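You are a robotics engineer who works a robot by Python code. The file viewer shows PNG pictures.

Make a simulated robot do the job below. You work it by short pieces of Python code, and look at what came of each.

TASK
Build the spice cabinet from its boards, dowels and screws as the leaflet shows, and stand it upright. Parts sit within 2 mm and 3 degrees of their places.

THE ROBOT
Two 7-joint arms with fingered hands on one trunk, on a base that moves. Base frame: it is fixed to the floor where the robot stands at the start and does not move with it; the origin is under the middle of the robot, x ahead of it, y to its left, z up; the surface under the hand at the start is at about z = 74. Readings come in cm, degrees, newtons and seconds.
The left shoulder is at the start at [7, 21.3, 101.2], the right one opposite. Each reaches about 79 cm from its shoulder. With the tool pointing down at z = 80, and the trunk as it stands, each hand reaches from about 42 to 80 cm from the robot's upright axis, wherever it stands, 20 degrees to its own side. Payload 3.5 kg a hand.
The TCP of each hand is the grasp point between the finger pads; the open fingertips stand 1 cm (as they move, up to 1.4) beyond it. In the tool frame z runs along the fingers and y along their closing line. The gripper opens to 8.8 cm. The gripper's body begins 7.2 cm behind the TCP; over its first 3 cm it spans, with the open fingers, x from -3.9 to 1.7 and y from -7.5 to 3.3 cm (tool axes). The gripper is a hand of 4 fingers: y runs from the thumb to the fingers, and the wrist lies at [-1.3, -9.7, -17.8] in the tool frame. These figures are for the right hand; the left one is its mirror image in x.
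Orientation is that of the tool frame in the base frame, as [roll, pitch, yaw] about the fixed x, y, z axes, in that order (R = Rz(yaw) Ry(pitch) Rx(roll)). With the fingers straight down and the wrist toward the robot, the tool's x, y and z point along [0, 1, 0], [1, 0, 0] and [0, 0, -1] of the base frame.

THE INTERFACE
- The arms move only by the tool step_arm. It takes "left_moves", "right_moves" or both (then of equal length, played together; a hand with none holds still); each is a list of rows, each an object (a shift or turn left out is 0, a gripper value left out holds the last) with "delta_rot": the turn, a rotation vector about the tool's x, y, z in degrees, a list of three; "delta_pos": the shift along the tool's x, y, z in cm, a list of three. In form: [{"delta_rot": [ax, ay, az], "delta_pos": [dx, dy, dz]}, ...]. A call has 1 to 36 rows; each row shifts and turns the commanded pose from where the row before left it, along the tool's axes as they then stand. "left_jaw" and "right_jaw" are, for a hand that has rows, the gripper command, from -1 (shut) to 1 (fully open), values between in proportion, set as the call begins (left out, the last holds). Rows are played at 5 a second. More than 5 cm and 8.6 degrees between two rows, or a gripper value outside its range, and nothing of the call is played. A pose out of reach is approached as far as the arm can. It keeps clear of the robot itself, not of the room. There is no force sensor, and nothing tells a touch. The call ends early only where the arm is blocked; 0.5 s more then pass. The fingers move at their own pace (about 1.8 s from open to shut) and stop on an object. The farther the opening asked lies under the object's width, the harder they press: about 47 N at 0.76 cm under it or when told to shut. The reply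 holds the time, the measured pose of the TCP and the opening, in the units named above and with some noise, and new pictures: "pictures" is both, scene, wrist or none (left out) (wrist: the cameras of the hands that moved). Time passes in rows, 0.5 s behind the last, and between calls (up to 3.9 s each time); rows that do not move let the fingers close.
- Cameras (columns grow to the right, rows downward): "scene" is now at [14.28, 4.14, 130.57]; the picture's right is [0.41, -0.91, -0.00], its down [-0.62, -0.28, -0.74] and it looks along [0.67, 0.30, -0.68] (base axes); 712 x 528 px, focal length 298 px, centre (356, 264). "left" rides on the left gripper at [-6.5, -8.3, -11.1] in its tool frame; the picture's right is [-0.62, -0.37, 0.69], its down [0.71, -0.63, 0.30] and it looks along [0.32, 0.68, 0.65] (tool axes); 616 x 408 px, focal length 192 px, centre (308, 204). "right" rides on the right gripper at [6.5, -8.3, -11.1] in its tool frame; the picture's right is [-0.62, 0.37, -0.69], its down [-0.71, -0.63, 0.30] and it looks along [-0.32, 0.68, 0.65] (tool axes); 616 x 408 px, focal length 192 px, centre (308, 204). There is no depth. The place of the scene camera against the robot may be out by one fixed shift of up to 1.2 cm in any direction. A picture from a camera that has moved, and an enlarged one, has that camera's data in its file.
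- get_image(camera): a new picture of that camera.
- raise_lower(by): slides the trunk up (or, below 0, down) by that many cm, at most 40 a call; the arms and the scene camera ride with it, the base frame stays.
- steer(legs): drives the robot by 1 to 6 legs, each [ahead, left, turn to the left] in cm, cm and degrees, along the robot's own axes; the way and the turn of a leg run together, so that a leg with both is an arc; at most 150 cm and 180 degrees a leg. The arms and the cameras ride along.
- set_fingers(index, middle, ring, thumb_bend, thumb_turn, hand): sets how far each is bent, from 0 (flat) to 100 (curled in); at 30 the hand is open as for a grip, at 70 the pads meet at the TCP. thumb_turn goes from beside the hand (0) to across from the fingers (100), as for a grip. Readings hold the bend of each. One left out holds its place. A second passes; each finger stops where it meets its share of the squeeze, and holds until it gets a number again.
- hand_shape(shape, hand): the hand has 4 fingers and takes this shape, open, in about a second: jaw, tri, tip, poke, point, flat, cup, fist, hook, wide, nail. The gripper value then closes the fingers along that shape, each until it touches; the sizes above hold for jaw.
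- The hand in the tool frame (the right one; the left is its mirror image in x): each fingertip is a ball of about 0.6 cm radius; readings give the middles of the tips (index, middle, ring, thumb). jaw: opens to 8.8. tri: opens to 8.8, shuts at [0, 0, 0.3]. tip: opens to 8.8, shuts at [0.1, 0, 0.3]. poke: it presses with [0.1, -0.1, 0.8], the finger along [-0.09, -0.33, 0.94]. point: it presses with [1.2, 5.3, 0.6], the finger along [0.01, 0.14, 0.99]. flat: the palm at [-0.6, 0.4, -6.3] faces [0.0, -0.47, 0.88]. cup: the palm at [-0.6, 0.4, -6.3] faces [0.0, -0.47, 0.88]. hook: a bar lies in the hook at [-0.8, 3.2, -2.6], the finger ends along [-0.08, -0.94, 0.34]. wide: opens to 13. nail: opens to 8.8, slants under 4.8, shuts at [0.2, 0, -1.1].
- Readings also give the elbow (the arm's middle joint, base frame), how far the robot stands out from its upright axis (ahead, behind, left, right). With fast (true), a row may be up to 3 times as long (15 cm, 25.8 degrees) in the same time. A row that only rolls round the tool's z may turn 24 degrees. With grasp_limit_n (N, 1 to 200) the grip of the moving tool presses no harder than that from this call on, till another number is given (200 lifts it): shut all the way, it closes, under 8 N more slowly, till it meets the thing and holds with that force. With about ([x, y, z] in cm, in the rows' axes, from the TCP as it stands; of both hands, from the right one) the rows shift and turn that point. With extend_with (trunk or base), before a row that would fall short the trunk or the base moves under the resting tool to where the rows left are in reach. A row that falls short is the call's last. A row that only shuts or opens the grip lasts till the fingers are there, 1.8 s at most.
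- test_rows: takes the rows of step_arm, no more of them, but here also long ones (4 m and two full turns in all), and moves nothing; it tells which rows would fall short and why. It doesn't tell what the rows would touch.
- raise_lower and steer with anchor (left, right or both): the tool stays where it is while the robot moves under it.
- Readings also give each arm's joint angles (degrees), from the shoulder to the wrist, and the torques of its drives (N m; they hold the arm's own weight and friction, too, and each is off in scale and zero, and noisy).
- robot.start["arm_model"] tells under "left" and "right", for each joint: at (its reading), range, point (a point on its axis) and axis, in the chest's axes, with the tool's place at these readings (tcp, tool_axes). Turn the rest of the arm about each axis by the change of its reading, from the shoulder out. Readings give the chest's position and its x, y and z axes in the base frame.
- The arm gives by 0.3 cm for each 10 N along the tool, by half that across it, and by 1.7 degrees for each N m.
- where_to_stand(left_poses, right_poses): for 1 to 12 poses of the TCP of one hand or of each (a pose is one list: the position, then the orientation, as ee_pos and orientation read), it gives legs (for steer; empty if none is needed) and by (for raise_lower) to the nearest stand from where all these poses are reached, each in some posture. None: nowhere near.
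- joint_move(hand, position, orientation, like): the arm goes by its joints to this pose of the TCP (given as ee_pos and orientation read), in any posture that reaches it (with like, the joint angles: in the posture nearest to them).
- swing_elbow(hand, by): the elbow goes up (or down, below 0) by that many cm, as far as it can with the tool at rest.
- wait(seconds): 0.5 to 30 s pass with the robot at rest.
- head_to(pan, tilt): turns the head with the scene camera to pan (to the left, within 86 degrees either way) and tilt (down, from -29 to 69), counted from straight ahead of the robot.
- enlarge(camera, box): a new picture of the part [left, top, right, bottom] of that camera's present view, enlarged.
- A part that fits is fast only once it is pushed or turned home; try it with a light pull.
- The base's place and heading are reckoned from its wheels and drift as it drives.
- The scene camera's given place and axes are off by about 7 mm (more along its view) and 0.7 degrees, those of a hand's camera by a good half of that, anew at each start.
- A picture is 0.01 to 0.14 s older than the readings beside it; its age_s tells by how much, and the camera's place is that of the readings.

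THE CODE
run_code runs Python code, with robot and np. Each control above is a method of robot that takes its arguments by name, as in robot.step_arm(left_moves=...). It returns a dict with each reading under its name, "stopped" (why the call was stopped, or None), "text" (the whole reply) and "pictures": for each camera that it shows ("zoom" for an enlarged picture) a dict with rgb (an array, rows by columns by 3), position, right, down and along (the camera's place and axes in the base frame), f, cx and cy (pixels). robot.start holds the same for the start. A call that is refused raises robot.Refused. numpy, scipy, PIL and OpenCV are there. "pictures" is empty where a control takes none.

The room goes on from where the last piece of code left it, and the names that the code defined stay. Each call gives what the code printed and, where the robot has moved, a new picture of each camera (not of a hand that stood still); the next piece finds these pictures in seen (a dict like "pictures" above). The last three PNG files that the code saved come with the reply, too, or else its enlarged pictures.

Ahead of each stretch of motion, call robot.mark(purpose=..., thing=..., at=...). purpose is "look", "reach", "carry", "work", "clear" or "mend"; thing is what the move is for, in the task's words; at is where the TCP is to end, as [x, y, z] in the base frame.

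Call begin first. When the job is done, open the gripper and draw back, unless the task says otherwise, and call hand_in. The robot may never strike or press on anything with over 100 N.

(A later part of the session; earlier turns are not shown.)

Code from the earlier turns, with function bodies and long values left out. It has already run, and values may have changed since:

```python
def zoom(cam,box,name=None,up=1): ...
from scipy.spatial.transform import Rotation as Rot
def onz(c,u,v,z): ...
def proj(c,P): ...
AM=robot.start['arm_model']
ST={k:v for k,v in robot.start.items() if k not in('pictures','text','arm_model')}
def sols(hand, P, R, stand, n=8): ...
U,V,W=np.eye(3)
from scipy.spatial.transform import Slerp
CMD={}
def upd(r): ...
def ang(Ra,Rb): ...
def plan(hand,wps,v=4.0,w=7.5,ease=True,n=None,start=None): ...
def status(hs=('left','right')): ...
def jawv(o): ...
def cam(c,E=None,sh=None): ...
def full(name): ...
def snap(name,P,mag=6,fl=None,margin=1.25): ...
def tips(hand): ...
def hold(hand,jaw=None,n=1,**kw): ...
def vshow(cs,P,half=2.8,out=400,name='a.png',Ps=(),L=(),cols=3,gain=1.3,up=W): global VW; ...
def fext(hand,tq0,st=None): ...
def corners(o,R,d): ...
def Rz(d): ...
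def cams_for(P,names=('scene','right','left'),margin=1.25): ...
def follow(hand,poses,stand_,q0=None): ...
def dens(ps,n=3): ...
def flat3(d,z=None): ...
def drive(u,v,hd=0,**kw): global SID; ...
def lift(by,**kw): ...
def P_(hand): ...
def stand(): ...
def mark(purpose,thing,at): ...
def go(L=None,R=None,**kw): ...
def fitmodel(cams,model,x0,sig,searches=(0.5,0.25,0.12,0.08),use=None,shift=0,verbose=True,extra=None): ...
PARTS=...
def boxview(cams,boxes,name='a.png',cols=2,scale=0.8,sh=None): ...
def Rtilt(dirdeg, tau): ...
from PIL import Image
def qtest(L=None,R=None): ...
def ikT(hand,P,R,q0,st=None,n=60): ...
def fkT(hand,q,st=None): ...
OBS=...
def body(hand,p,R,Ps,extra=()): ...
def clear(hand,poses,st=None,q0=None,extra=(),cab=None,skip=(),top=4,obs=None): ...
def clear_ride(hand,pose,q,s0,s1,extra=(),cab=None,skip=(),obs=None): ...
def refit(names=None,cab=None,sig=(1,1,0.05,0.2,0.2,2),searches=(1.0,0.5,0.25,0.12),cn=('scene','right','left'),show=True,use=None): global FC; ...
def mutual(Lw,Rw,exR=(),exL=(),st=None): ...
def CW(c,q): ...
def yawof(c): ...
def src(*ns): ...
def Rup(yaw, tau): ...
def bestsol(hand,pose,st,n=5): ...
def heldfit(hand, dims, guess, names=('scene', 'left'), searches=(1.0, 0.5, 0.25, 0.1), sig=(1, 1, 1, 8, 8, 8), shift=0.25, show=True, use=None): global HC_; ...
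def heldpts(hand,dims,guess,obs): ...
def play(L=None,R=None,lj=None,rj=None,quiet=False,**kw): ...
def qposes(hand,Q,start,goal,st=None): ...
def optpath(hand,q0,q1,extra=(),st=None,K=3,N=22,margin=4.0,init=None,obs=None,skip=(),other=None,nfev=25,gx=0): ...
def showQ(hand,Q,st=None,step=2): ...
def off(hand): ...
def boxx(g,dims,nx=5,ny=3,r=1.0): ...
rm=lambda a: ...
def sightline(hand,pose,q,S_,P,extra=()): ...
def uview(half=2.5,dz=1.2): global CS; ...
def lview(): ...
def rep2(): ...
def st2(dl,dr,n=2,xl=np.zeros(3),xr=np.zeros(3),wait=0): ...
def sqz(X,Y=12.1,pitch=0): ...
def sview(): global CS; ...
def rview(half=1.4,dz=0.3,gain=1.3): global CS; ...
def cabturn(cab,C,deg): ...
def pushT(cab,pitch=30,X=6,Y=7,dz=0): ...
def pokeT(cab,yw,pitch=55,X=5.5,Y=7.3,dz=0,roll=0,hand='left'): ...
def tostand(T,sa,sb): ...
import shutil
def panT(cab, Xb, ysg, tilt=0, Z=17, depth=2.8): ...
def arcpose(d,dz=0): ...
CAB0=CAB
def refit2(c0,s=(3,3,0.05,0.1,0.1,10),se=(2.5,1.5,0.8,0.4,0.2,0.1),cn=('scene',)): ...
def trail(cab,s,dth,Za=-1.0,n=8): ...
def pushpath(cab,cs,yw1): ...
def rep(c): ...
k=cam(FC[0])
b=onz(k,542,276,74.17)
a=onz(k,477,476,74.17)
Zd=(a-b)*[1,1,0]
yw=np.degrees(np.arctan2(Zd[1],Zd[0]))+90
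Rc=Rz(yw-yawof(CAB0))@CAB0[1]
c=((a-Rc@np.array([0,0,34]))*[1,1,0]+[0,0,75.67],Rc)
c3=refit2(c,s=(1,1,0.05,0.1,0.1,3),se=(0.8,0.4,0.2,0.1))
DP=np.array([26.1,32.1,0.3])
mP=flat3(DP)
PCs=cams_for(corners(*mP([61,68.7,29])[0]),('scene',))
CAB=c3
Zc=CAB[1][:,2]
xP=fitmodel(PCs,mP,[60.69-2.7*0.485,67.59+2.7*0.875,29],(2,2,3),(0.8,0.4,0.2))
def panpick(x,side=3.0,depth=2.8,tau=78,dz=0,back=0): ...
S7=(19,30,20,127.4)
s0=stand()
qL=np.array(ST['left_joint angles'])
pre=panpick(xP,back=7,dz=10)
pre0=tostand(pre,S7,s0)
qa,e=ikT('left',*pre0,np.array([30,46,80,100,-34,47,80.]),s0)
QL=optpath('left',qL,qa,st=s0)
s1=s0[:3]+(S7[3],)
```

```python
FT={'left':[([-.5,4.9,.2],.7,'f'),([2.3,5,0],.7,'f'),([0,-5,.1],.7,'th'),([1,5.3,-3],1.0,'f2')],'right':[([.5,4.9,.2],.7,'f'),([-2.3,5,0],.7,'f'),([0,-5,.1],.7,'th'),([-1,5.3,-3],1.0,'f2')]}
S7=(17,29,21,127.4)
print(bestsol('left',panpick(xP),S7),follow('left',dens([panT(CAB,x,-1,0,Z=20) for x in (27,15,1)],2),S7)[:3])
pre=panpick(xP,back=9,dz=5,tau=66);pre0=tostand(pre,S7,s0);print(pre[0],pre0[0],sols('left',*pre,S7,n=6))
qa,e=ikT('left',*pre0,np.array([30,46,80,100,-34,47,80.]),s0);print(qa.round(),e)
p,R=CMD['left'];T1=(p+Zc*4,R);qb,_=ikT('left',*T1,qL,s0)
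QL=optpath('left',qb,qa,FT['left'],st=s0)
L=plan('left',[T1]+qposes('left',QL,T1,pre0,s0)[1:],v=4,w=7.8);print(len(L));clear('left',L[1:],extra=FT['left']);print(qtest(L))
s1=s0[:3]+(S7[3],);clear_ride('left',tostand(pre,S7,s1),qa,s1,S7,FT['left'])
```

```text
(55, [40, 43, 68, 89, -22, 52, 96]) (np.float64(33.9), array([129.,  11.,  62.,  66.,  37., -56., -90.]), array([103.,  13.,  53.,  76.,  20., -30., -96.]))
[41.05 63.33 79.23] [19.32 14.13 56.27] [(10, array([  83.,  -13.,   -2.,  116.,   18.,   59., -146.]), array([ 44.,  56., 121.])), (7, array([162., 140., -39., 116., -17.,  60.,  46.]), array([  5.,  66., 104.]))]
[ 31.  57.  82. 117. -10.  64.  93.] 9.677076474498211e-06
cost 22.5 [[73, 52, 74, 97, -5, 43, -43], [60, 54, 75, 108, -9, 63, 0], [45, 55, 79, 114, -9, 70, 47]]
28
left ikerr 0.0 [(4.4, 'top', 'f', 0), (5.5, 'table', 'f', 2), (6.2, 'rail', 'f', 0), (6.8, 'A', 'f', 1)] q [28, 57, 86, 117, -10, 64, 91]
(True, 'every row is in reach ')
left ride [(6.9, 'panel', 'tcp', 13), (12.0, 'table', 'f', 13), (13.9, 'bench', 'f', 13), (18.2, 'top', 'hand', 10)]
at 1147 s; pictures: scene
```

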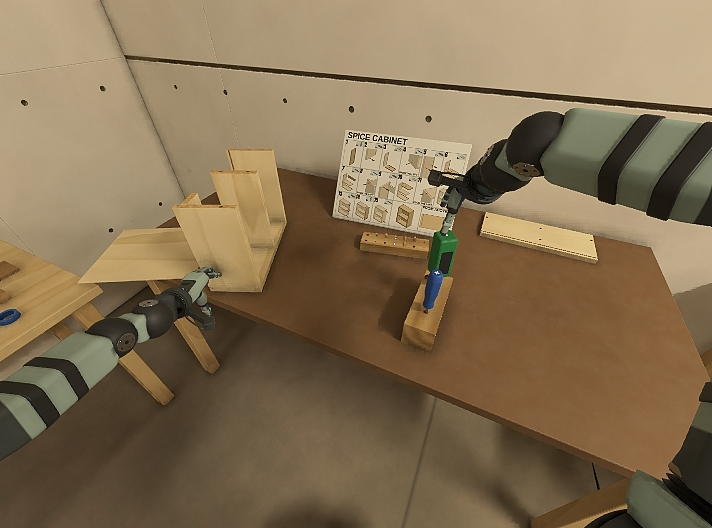

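```python
mark('reach','back panel',panpick(xP)[0])
play(L=L,lj=jawv(4.5),quiet=True);lift(S7[3]-stand()[3]);drive(*S7[:3]);upd(robot.head_to(pan=12,tilt=58));status()
```

```text
stand [  7.7  -26.15  39.91 127.34] None
stand [ 16.82  28.86  21.41 127.24] None
left at [40.58 63.38 78.95] dev [-0.04  0.02 -0.27] rot [0.3 0.3 0.9] open 4.35 q [-7, 48, 125, 116, -19, 62, 58]
right at [ 84.34  19.86 124.19] dev [ 0.12  0.2  -0.45] rot [-0.1  0.2 -0.1] open 7.76 q [151, 40, 31, 94, 49, -6, -10]
at 1161 s; pictures: scene, right, left
```

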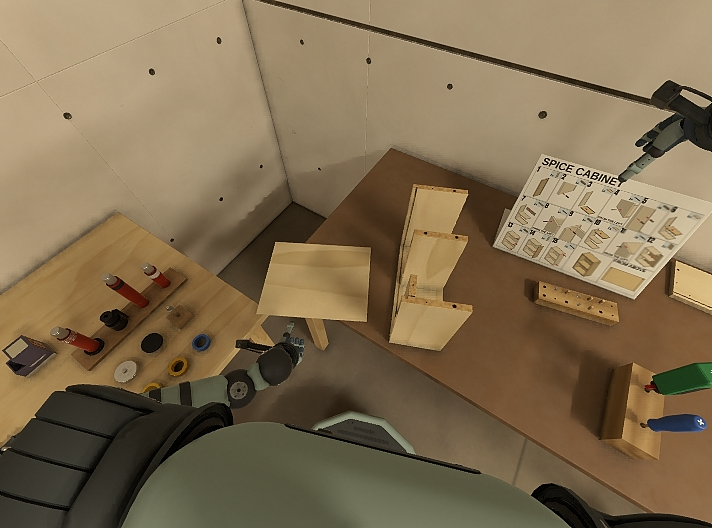

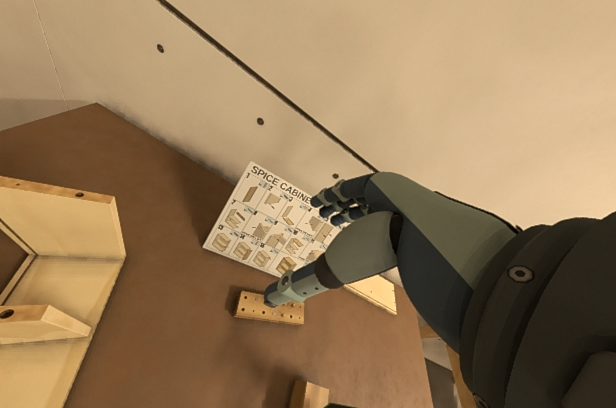

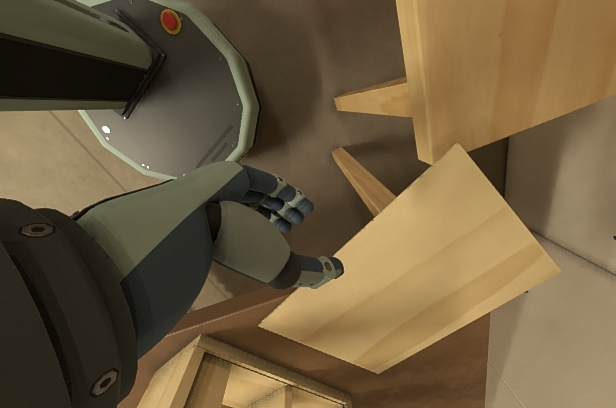

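```python
CAB0=CAB
c4=refit2(CAB,s=(1.5,1.5,0.05,0.1,0.1,2),se=(1.5,0.8,0.4,0.2,0.1));shutil.copy('a.png','s1.png')
PCs=cams_for(corners(*mP(xP)[0]),('scene','left'));xP=fitmodel(PCs,mP,xP,(2,2,3),(2,1.0,0.5,0.25,0.15));boxview(PCs,mP(xP),cols=2,scale=1);print(corners(*mP(xP)[0])[::2,:2].round(1).tolist())
fs=full('scene');print('table edge',onz(cam(fs),400,358,74.08),onz(cam(fs),600,483,74.08))
z=zoom('right',[200,160,345,285]);Image.fromarray(z['rgb']).rotate(35,Image.BICUBIC).resize((1232,816)).save('b.png')
```

```text
fit [90.69 42.19 75.67  0.11  0.02  0.61] n 727 inl 476 edges 39 sd [0.02 0.01 0.03 0.03 0.03 0.02] shift 
yaw -66.13
[90.69 42.19 75.67]
fit [58.96 69.99 29.62] n 273 inl 171 edges 10 sd [0.02 0.02 0.08] shift 
[[55.5, 49.6], [39.7, 77.5], [78.2, 62.5], [62.4, 90.4]]
table edge [51.88 36.55 74.08] [ 52.53 -13.23  74.08]
at 1161 s; pictures: s1.png, a.png, b.png
```

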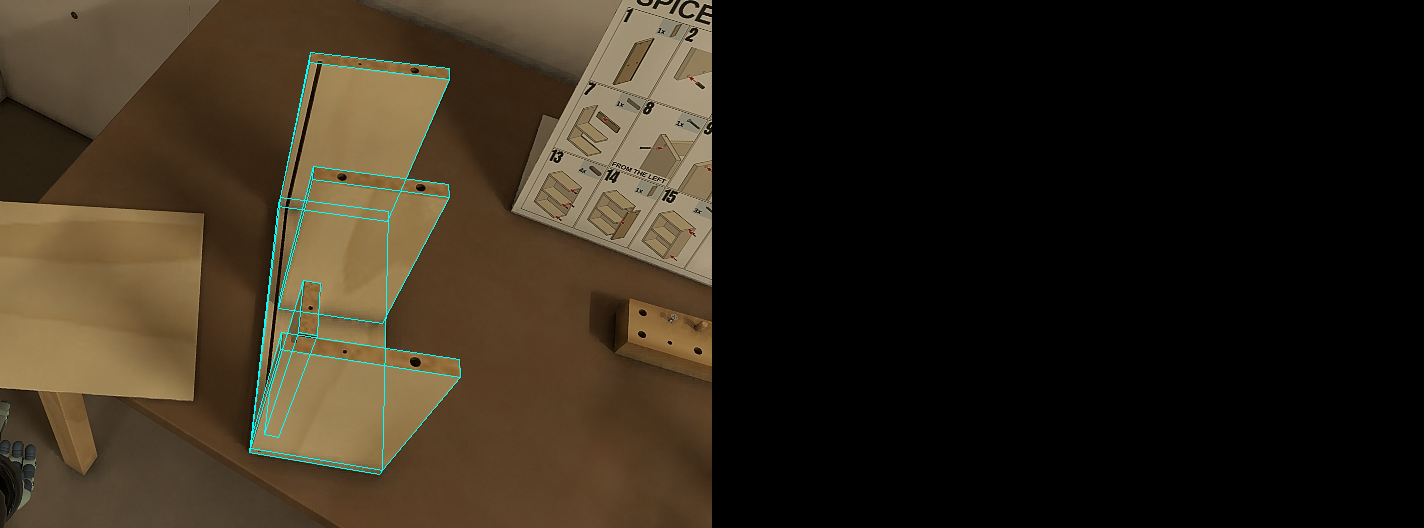

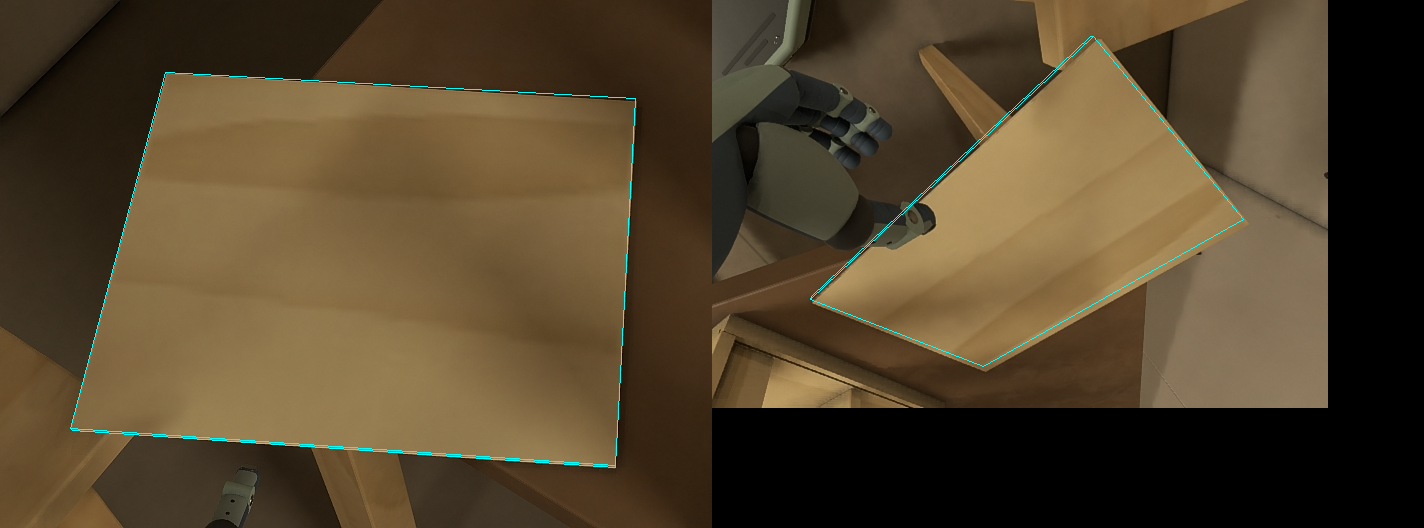

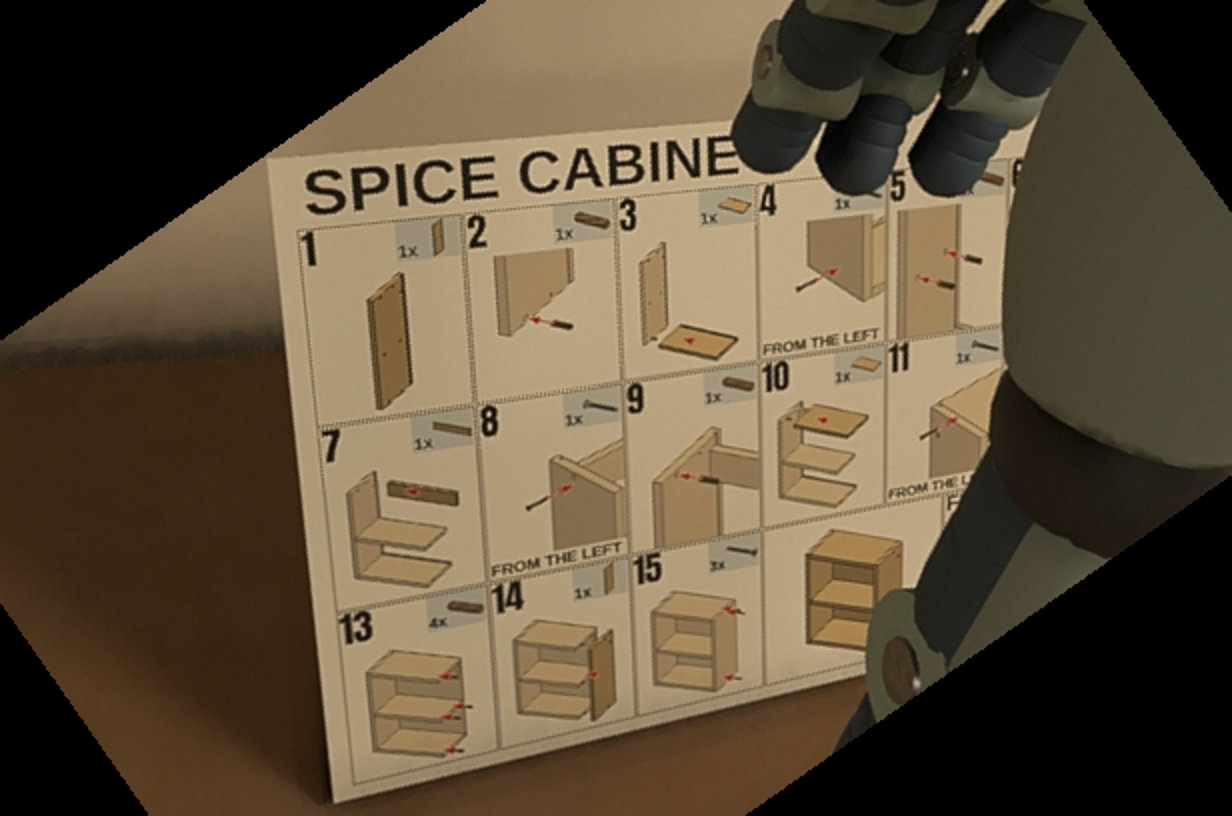

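```python
CAB=c4;Yc=CAB[1][:,1];Zc=CAB[1][:,2];OBS['panel']=mP(xP)[0]
GT=CW(CAB,(25,13.05,32.8));GB=CW(CAB,(25,13.05,1.2))
def gl(cab,Z0,Z1): return CW(cab,[(25,12.85,Z0),(25,12.85,Z1),(25,13.25,Z1),(25,13.25,Z0)])
cs=[snap(n,np.array([P-W*2,P+W*2,P+V*2,P-V*2,P+U*2,P-U*2])) for P,n in ((GT,'scene'),(GB,'scene'))]
vshow(cs,[GT,GB],half=2.0,out=600,gain=1.7,L=[])
print(PARTS)
```

```text
{'A': ((-1.5, 0, 0), (1.5, 14, 34)), 'bot': ((0, 0, 0), (25, 14, 1.5)), 'shelf': ((0, 0.4, 15.02), (25, 12.27, 1.5)), 'top': ((0, 0, 32.5), (25, 14, 1.5)), 'rail': ((0, 11.18, 27.4), (25, 1.5, 4.9)), 'back': ((-0.55, 12.85, 0.95), (26.1, 0.3, 32.1)), 'B': ((25, 0, 0), (1.5, 14, 34))}
at 1161 s; pictures: a.png
```

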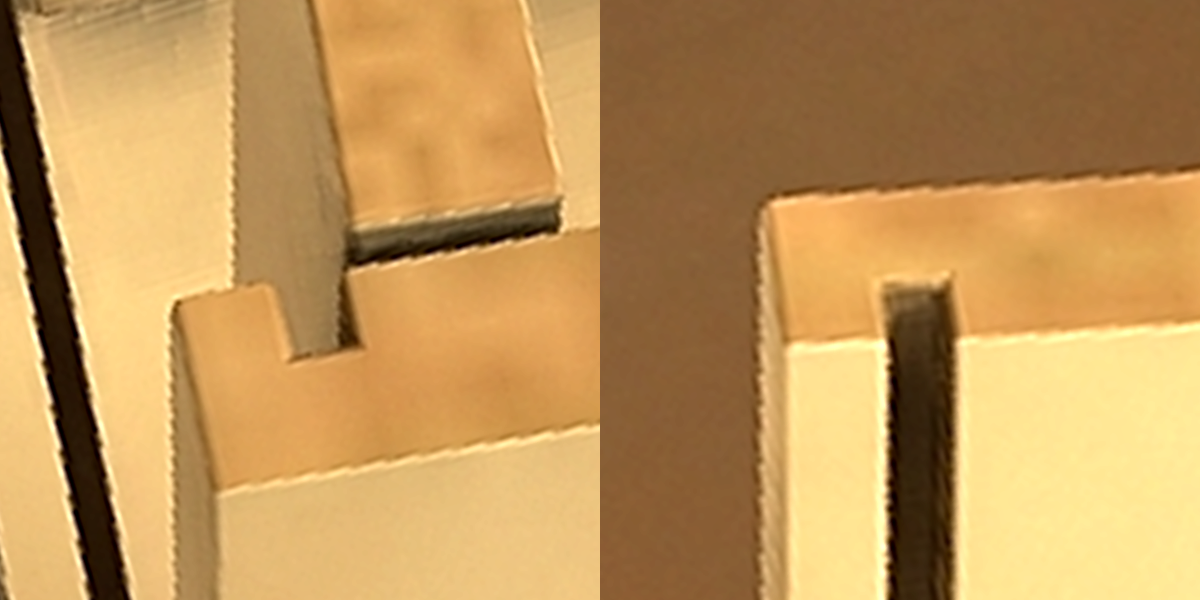

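```python
def campose(hand,T):
    p,R=T;sx=1 if hand=='right' else -1
    return dict(position=p+R@np.array([6.5*sx,-8.3,-11.1]),right=R@np.array([-0.62,0.37*sx,-0.69*sx]),down=R@np.array([-0.71*sx,-0.63,0.30]),along=R@np.array([-0.32*sx,0.68,0.65]),f=192,cx=308,cy=204)
st=stand()
for yw,tau,X,Y,Z in ((85,45,35,-5,20),(75,50,35,-6,18),(70,60,34,-6,16),(60,50,35,-6,14)):
    T=(CW(CAB,(X,Y,Z)),Rup(yw,tau));k=campose('right',T);print(yw,tau,bestsol('right',T,st),'cam',(CAB[1].T@(k['position']-CAB[0])).round(0),proj(k,np.array([GT,GB])).round(0).tolist())
Tp=panpick(xP,tau=84);print(Tp[0],[ (Tp[0]+Tp[1]@np.array(t)).round(1).tolist() for t in ([2.3,2.8,0.4],[2.3,0.7,0.3])])
```

```text
85 45 (52, [106, 62, 40, 92, -30, -36, -88]) cam [ 37. -14.  32.] [[59.0, 126.0], [266.0, 246.0]]
75 50 (47, [103, 63, 40, 94, -37, -24, -87]) cam [ 36. -13.  32.] [[-90.0, 68.0], [235.0, 233.0]]
70 60 (33, [87, 59, 49, 87, -51, -20, -87]) cam [ 32. -11.  30.] [[-390.0, -71.0], [205.0, 238.0]]
60 50 (45, [105, 58, 36, 97, -39, -3, -87]) cam [36. -9. 29.] [[-2233.0, -747.0], [193.0, 205.0]]
[48.56 67.53 74.23] [[49.8, 65.6, 71.4], [49.9, 65.6, 73.5]]
at 1161 s; pictures: none, as the robot has not moved
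```

```python
o=off('left');Tp=panpick(xP,tau=84);T5=panpick(xP,tau=82,back=5.5,dz=0.3)
L=plan('left',[(T5[0]-o,T5[1]),(Tp[0]-o,Tp[1])],v=2.0)
PARK=(CW(CAB,(35,-5,20.5)),Rup(87,45));Rr=plan('right',[PARK],v=3,w=7.5);print(len(L),len(Rr))
clear('right',Rr,extra=FT['right']);clear('left',L,extra=FT['left'][:0],skip=('panel',))
n=max(len(L),len(Rr));L=plan('left',[(T5[0]-o,T5[1]),(Tp[0]-o,Tp[1])],n=n)
mark('reach','back panel',Tp[0]);go(L=L,R=Rr,quiet=True);status();print(tips('left').round(1))
CS=[snap(n,np.array([Tp[0]+V*5,Tp[0]-V*5,Tp[0]+U*5,Tp[0]-U*5])) for n in ('scene','left')];vshow(CS,Tp[0],half=6,out=600,L=[corners(*mP(xP)[0])[[1,3]]])
```

```text
8 15
right ikerr 0.0 [(11.0, 'shelf', 'tcp', 14), (14.0, 'top', 'th', 14), (19.2, 'rail', 'tcp', 14), (20.0, 'bot', 'f', 14)] q [98, 67, 56, 93, -18, -39, -95]
left ikerr 0.0 [(3.5, 'table', 'tcp', 7), (9.2, 'bench', 'hand', 7), (19.9, 'top', 'palm', 7), (20.0, 'A', 'palm', 7)] q [26, 41, 82, 86, -39, 47, 75]
left at [48.39 67.51 74.24] dev [-0.22  0.   -0.26] rot [0.4 0.5 1. ] open 4.35 q [4, 36, 116, 86, -36, 38, 51]
right at [ 74.06  29.46 110.04] dev [ 0.09  0.15 -0.63] rot [-0.1  0.4  0. ] open 7.76 q [110, 60, 31, 92, -38, -36, -84]
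[[48.1 68.  71.5]
 [48.8 66.7 71.3]
 [49.2 65.4 71.3]
 [49.  67.8 77. ]]
at 1165 s; pictures: scene, right, left, a.png
```

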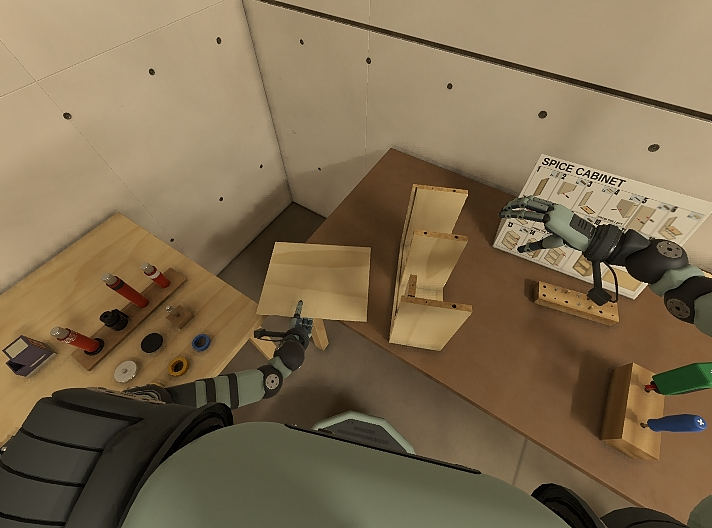

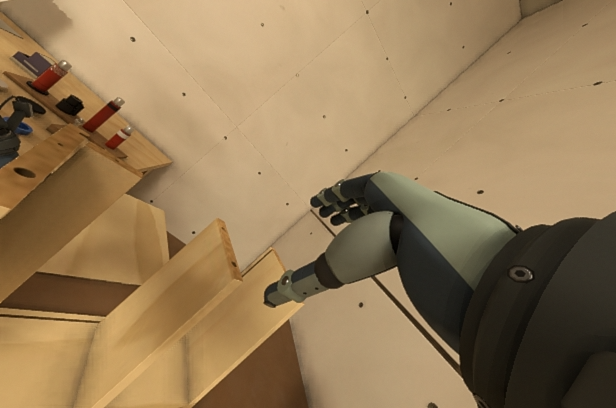

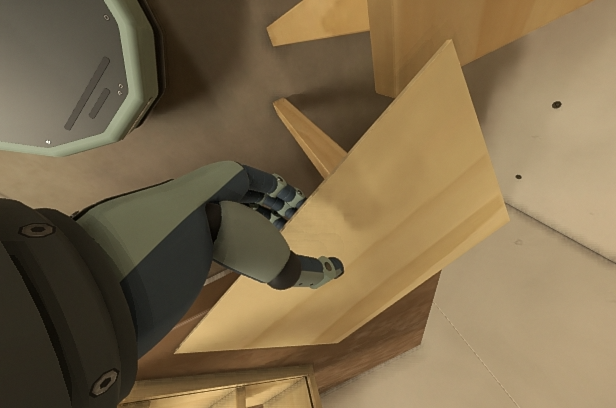

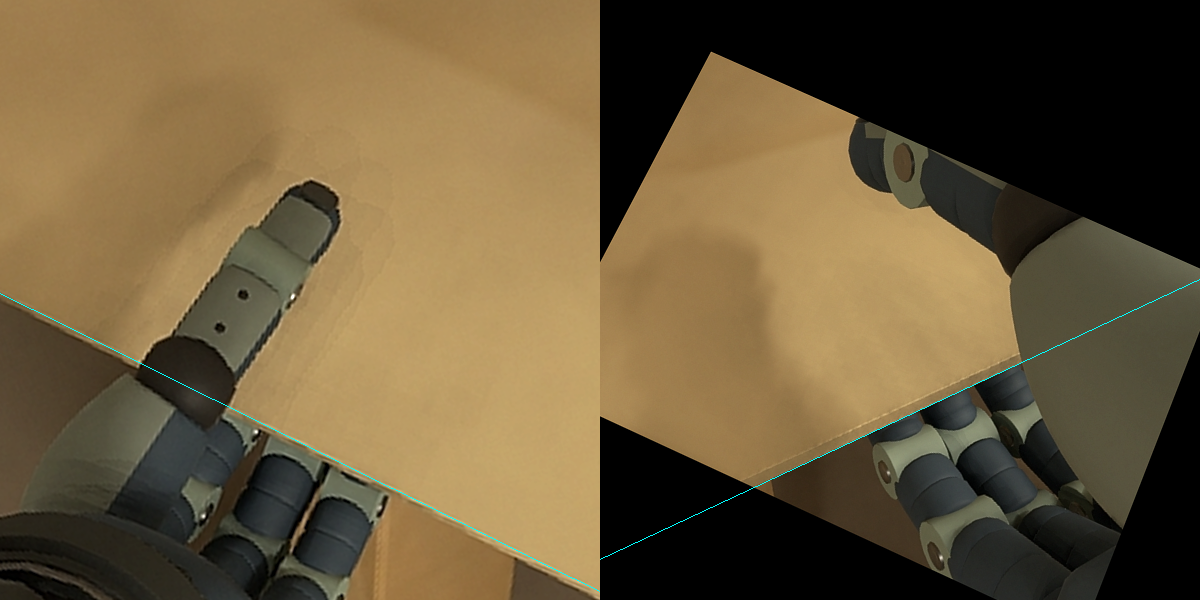

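```python
p,R=CMD['left'];d=Rz(xP[2])@U;tq=np.array(ST['left_joint torques'])
L=plan('left',[p+d*0.4+W*0.1],n=1);play(L=L*5,lj=-1,grasp_limit_n=200,quiet=True);status(('left',));print(fext('left',tq).round(1),tips('left').round(2))
p,R=P_('left');Rw=Rz(xP[2]);gP=(R.T@(np.array([xP[0],xP[1],74.23])-p),R.T@Rw)
gP=heldfit('left',DP,gP)
```

```text
left at [48.79 67.77 74.2 ] dev [-0.17  0.06 -0.4 ] rot [0.4 0.5 0.8] open 0.66 q [4, 36, 117, 86, -35, 39, 52]
[ 0.3 -0.3 -0.2] [[48.81 68.37 73.38]
 [49.53 67.12 73.24]
 [49.81 65.72 73.09]
 [49.25 67.92 75.41]]
fit [58.99 70.03 74.55 -0.07  0.19 -0.23] n 432 inl 376 edges 14 sd [0.03 0.07 0.05 0.1  0.13 0.07] shift [ 0.03  0.25 -0.09  0.07]
in hand [ 3.22 -1.46  9.85] [-0.2  0.2  0.1]
at 1167 s; pictures: scene, left, a.png
```

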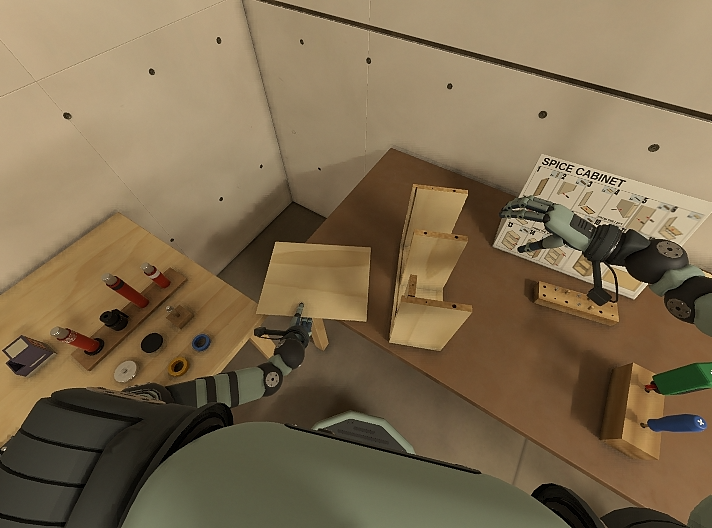

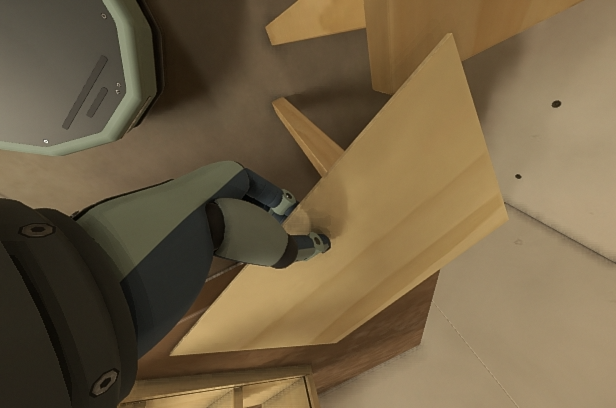

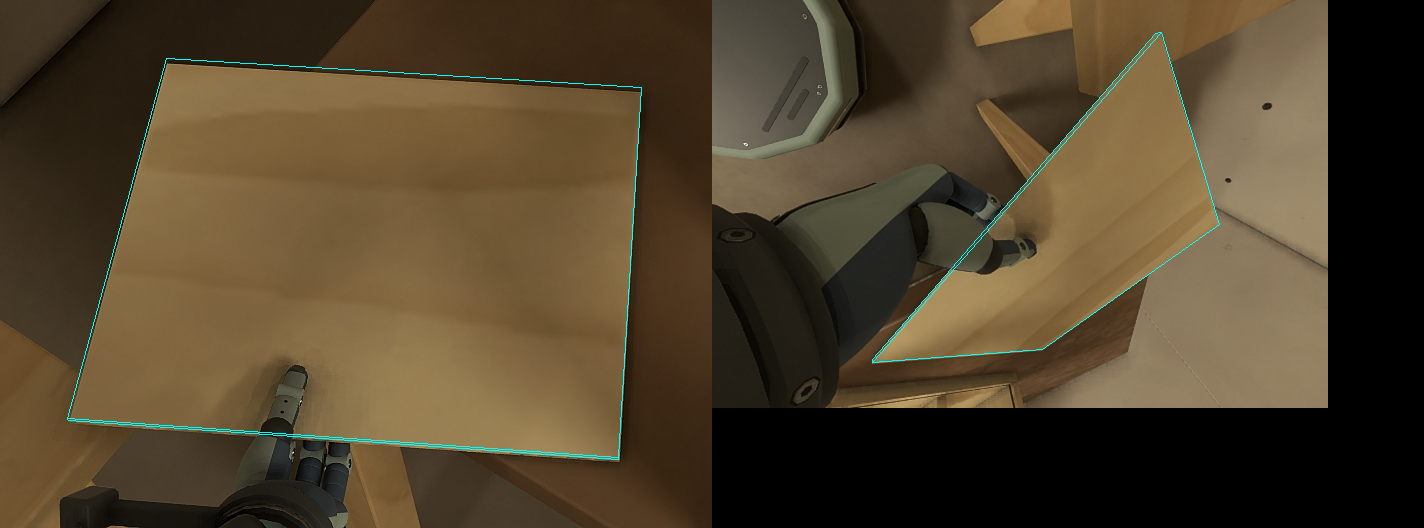

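```python
hold('left',-1,n=1,quiet=True);status(('left',));print(tips('left').round(2),ST.get('left_fingers'),[k for k in ST if k.startswith('left')])
CS=[snap(n,np.array([Tp[0]+V*4,Tp[0]-V*4,Tp[0]+U*4,Tp[0]-U*4])) for n in ('scene','left')];vshow(CS,Tp[0],half=4,out=600)
```

```text
left at [48.78 67.78 74.21] dev [-0.18  0.07 -0.39] rot [0.7 0.6 0.9] open 0.0 q [4, 36, 117, 86, -35, 39, 51]
[[48.87 68.42 73.84]
 [49.49 67.14 73.8 ]
 [50.13 65.65 73.95]
 [48.89 68.08 74.77]] None ['left_ee_pos', 'left_orientation', 'left_opening', 'left_shape', 'left_bend', 'left_fingertips', 'left_joint angles', 'left_joint torques', 'left_elbow', "left joints allow a turn about the tool's z of"]
at 1168 s; pictures: scene, a.png
```

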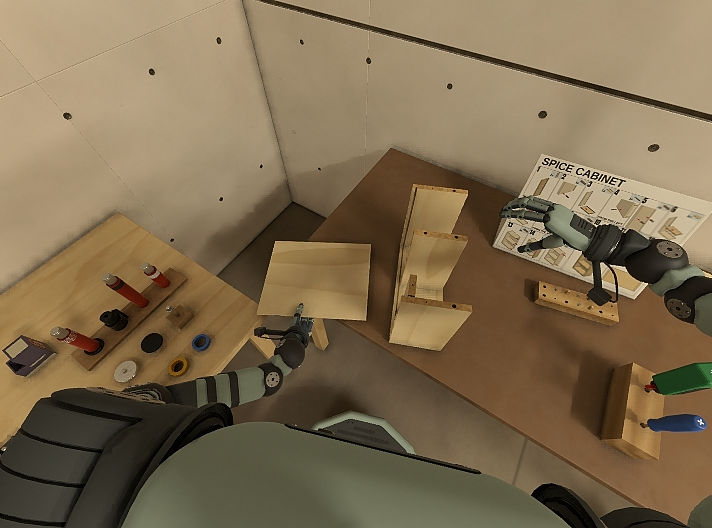

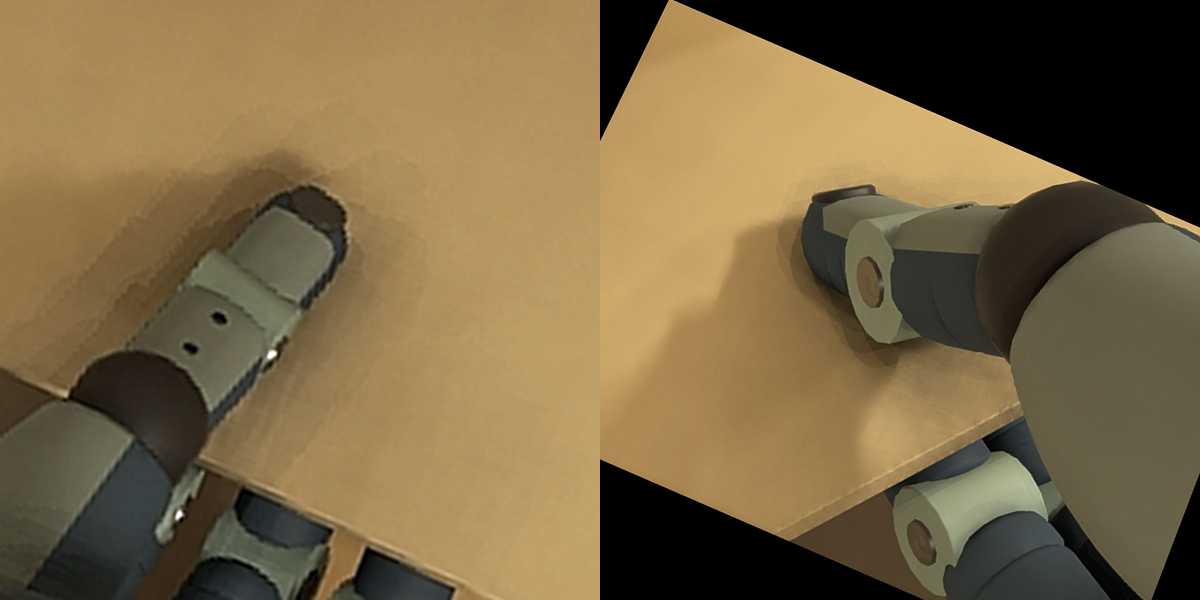

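```python
mark('carry','back panel',panT(CAB,27,-1,Z=20)[0])
p,R=CMD['left'];go(L=plan('left',[p+W*6+Rz(xP[2])@V*1.0],v=1.8),quiet=True);status(('left',))
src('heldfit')
gP1=heldfit('left',DP,gP,searches=(3,1.5,0.8,0.4,0.2))
```

```text
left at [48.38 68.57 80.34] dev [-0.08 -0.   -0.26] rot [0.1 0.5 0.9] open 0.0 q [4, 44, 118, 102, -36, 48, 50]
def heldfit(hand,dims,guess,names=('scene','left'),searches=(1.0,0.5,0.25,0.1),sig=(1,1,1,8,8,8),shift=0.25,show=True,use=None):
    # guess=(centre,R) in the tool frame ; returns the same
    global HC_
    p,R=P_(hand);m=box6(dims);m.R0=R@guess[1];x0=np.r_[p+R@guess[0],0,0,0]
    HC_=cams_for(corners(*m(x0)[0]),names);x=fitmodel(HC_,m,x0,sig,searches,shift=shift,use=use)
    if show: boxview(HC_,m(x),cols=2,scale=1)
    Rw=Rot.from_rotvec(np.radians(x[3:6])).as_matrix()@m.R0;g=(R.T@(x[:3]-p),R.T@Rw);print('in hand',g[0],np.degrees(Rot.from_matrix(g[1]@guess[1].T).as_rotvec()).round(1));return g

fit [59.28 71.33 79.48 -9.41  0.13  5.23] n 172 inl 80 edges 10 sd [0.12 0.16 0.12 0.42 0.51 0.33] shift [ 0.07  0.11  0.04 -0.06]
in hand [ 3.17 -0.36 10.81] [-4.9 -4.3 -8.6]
at 1169 s; pictures: scene, left, a.png
```

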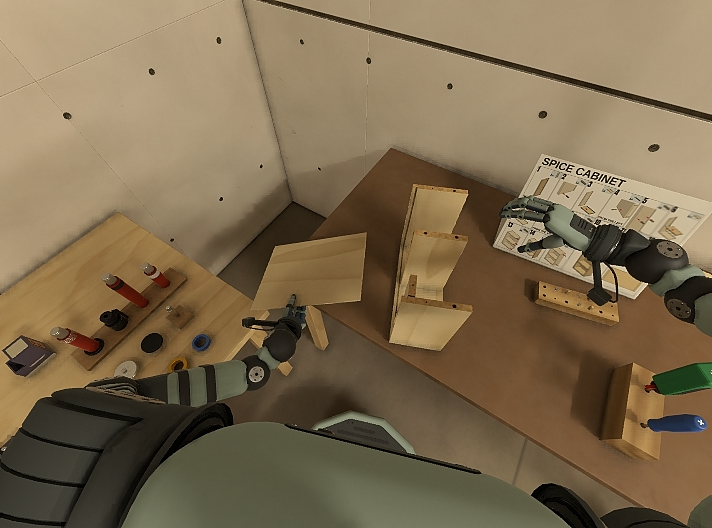

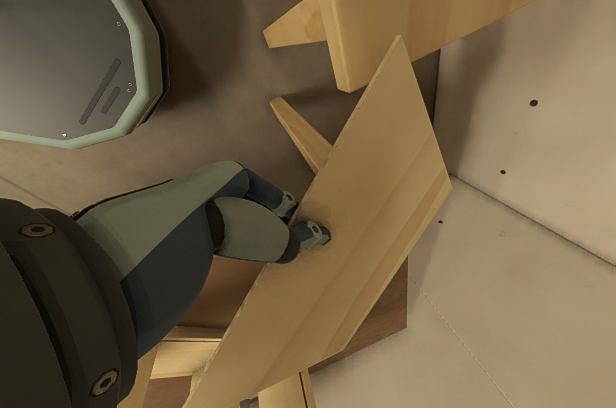

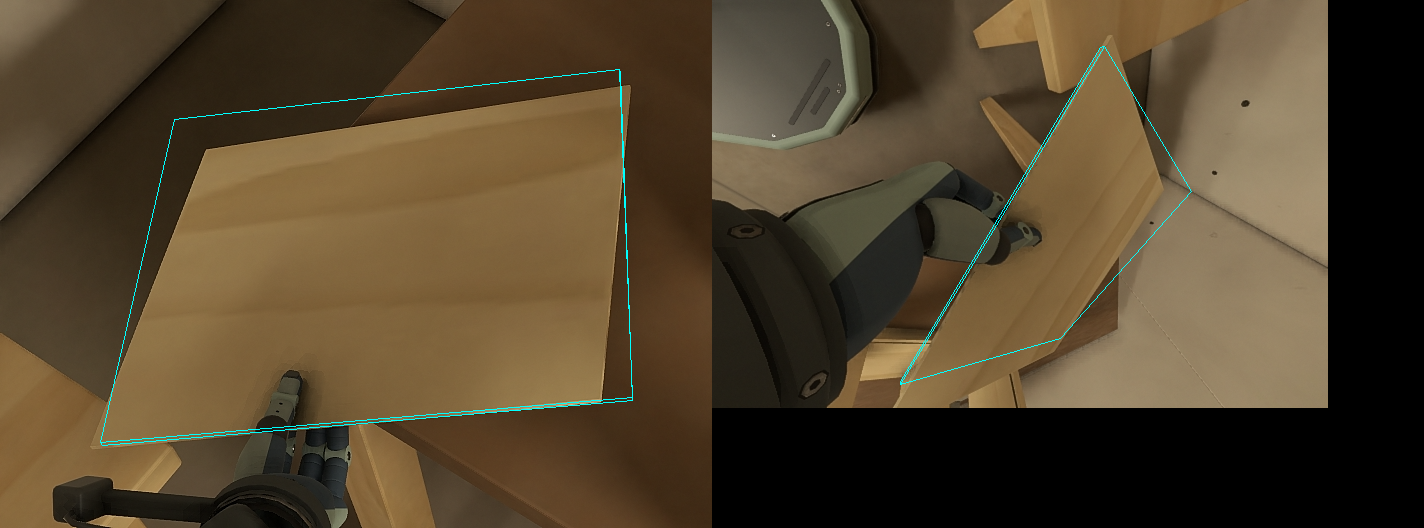

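```python
g=heldpts('left',DP,gP1,[(0,3,91,446),(0,7,206,149),(0,5,630,86),(0,1,601,400),(1,3,1110,35),(1,7,1163,188)])
gP1=heldfit('left',DP,g,searches=(0.6,0.3,0.15),sig=(1,1,1,3,3,3));print(np.degrees(Rot.from_matrix(gP1[1]@gP[1].T).as_rotvec()).round(1))
p,R=P_('left');print(corners(p+R@gP1[0]-R@gP1[1]@DP/2,R@gP1[1],DP)[1::2].round(1));print(tips('left').round(2))
```

```text
pts [58.49 70.92 79.44 -8.87  0.36 -4.45] 1.6
fit [58.48 70.89 79.86 -0.52 -0.46 -0.07] n 449 inl 288 edges 14 sd [0.04 0.09 0.09 0.12 0.18 0.07] shift [-0.    0.15  0.05  0.05]
in hand [ 3.14 -0.64  9.86] [ 0.1  0.1 -0.7]
[-10.2   1.2 -15.7]
[[55.3 51.6 86.8]
 [39.1 77.9 77.9]
 [77.8 64.  82.1]
 [61.7 90.2 73.2]]
[[48.44 69.24 79.82]
 [49.15 67.87 80.2 ]
 [49.34 66.62 80.61]
 [48.35 69.09 80.82]]
at 1169 s; pictures: a.png
```

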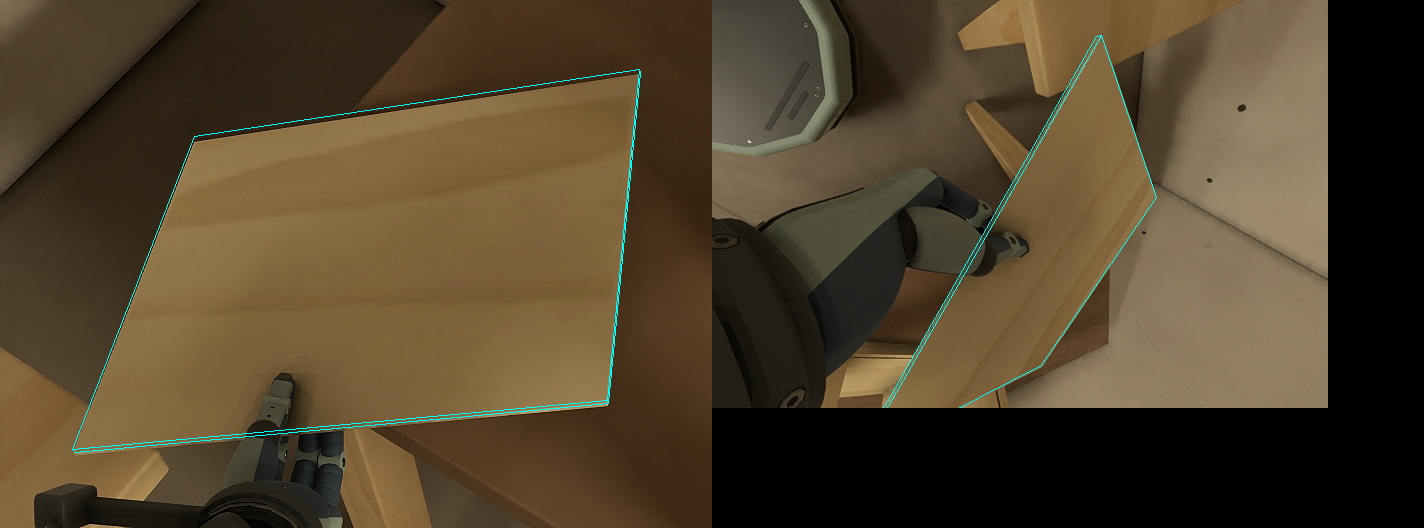

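```python
def panpose(g,cab,Xb,dY=0,dZ=0,tilt=0,yaw=0,lean=0):
    Xc_,Yc_,Zc_=cab[1].T;Rt=rm(Yc_*tilt)@rm(Xc_*yaw)@rm(Zc_*lean)@np.c_[-Xc_,Zc_,Yc_];R=Rt@g[1].T
    low=CW(cab,(Xb,13.07+dY,17+dZ));c=low-Rt[:,0]*13.05;return (c-R@g[0],R)
st=stand();qL=np.array(ST['left_joint angles']);PX=boxx(gP1,DP,5,5)
Th=panpose(gP1,CAB,29,dY=2.5);print(Th[0],sols('left',*Th,st,n=6)[:2])
print(follow('left',dens([panpose(gP1,CAB,x) for x in (29,15,0)],2),st))
qa,e=ikT('left',*Th,np.array([129,11,62,66,37,-56,-90.]),st);print(qa.round(),e)
oth=body('right',*fkT('right',np.array(ST['right_joint angles']),st),FT['right'])[:2]
QL=optpath('left',qL,qa,PX,st=st,skip=('panel',),other=oth,margin=7,nfev=40);showQ('left',QL,st,2)
clear('left',[fkT('left',q,st)[:2] for q in QL[:-2]],st,qL,PX,skip=('panel',))
```

```text
[ 66.23  47.85 127.62] [(25, array([125.,   2.,  34.,  45., -43., -83., -41.]), array([ 39.,  60., 143.])), (21, array([ 128.,   -2.,   51.,   44.,   44.,  -83., -113.]), array([ 39.,  57., 144.]))]
(np.float64(22.2), array([129.,  -1.,  49.,  49.,  21., -80., -91.]), array([103.,   1.,  40.,  62.,   9., -49., -99.]), array([ 39.,  57., 145.]), array([ 43.,  60., 132.]))
[131.   3.  47.  54.  19. -80. -92.] 3.568434047312476e-05
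cost 109.3 [[33, 43, 134, 62, -20, -60, 9], [85, 54, 105, 112, 21, -10, -37], [151, 5, 59, 97, 2, -26, -24]]
[48. 69. 81.] x [ 0.51 -0.86 -0.01] z [ 0.86  0.5  -0.11] el [ 12.  70. 105.] [4, 44, 118, 102, -36, 48, 50]
[61. 75. 94.] x [ 0.14 -0.96 -0.24] z [ 0.81 -0.02  0.58] el [ 16.  71. 105.] [14, 41, 127, 78, -34, -8, 36]
[ 62.  75. 106.] x [ 0.04 -0.76 -0.65] z [ 0.43 -0.57  0.7 ] el [ 20.  72. 107.] [25, 41, 134, 63, -28, -49, 21]
[ 62.  72. 116.] x [ 0.15 -0.48 -0.86] z [ 0.17 -0.85  0.5 ] el [ 23.  75. 112.] [39, 46, 133, 66, -14, -59, 1]
[ 64.  62. 124.] x [ 0.21 -0.07 -0.97] z [ 0.13 -0.99  0.1 ] el [ 23.  78. 118.] [56, 54, 124, 87, 5, -40, -22]
[ 63.  50. 125.] x [ 0.29  0.43 -0.85] z [ 0.14 -0.9  -0.41] el [ 25.  79. 125.] [78, 55, 109, 109, 20, -15, -36]
[ 60.  38. 129.] x [ 0.51  0.6  -0.61] z [ 0.1  -0.75 -0.65] el [ 30.  76. 134.] [107, 43, 90, 116, 19, -5, -35]
[ 58.  28. 132.] x [ 0.67  0.63 -0.4 ] z [ 0.02 -0.55 -0.84] el [ 32.  66. 147.] [136, 21, 71, 109, 9, -12, -25]
[ 59.  27. 132.] x [ 0.74  0.66 -0.11] z [ 0.05 -0.21 -0.98] el [ 30.  56. 153.] [153, 4, 57, 95, 1, -28, -25]
[ 63.  33. 133.] x [0.84 0.54 0.09] z [ 0.07  0.07 -1.  ] el [ 31.  54. 152.] [152, -2, 50, 79, 4, -48, -43]
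[ 66.  43. 130.] x [0.96 0.28 0.04] z [ 0.01  0.13 -0.99] el [ 36.  57. 148.] [139, 0, 48, 62, 13, -69, -74]
left ikerr 0.0 [(1.9, 'table', 'board', 0), (4.4, 'rail', 'board', 10), (4.5, 'shelf', 'board', 10), (5.0, 'bench', 'board', 0)] q [141, 0, 63, 67, 36, -56, -77]
at 1169 s; pictures: none, as the robot has not moved
```

```python
PX=boxx(gP1,DP,9,11,r=0.5);p,R=CMD['left'];sl=Slerp([0,1],Rot.from_matrix([R,Th[1]]));print(ang(R,Th[1]))
o=off('left')
for wp in ([(p+np.array([1.5,1,12]),sl(0.08).as_matrix()),(np.array([55,67,109.]),sl(0.35).as_matrix()),(np.array([61,59,123.]),sl(0.7).as_matrix()),Th],):
    L=plan('left',wp,v=3.5,w=6.5);print(len(L));q=clear('left',L[2:-3],extra=PX,skip=('panel',),top=5);print(follow('left',L,st,qL)[:3]);mutual(L,[CMD['right']],FT['right'],PX);print(qtest(L))
    for pp,RR in L[::3]: print(corners(pp+RR@gP1[0]-RR@gP1[1]@DP/2,RR@gP1[1],DP)[1::2].round(0).astype(int).tolist())
```

```text
102.10377548689975
21
left ikerr 11.6 [(8.9, 'bot', 'board', 15), (8.9, 'table', 'board', 0), (10.9, 'rail', 'board', 0), (10.9, 'shelf', 'board', 15), (11.5, 'top', 'board', 0)] q [125, -17, 16, 29, 83, -111, 171]
(np.float64(-15.3), array([ 17.,  51., 102., 107., -34.,  53.,  62.]), array([ 120.,  -20.,   23.,   13.,   70., -113.,  171.]))
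mutual (16.0, 'board', 'f', 20)
(False, 'left hand would fall short: row 6, 7, 8, 9, 10, 11, 12, 13, 14, 15, 16, 17, 18, 19, 20 (row 6: joint 5, 7 at its end (1 is at the shoulder); short by 2.3 cm and 4.0')
[[55, 52, 89], [39, 78, 80], [78, 64, 84], [62, 90, 75]]
[[58, 54, 100], [40, 78, 89], [80, 67, 93], [61, 91, 82]]
[[64, 56, 112], [41, 75, 99], [82, 70, 100], [60, 89, 87]]
[[70, 58, 121], [43, 70, 108], [84, 72, 105], [58, 84, 91]]
[[75, 59, 129], [46, 63, 117], [85, 71, 108], [55, 75, 96]]
[[80, 60, 132], [49, 55, 124], [85, 67, 108], [54, 63, 100]]
[[83, 57, 132], [53, 47, 129], [84, 60, 106], [54, 49, 103]]
at 1169 s; pictures: scene
```

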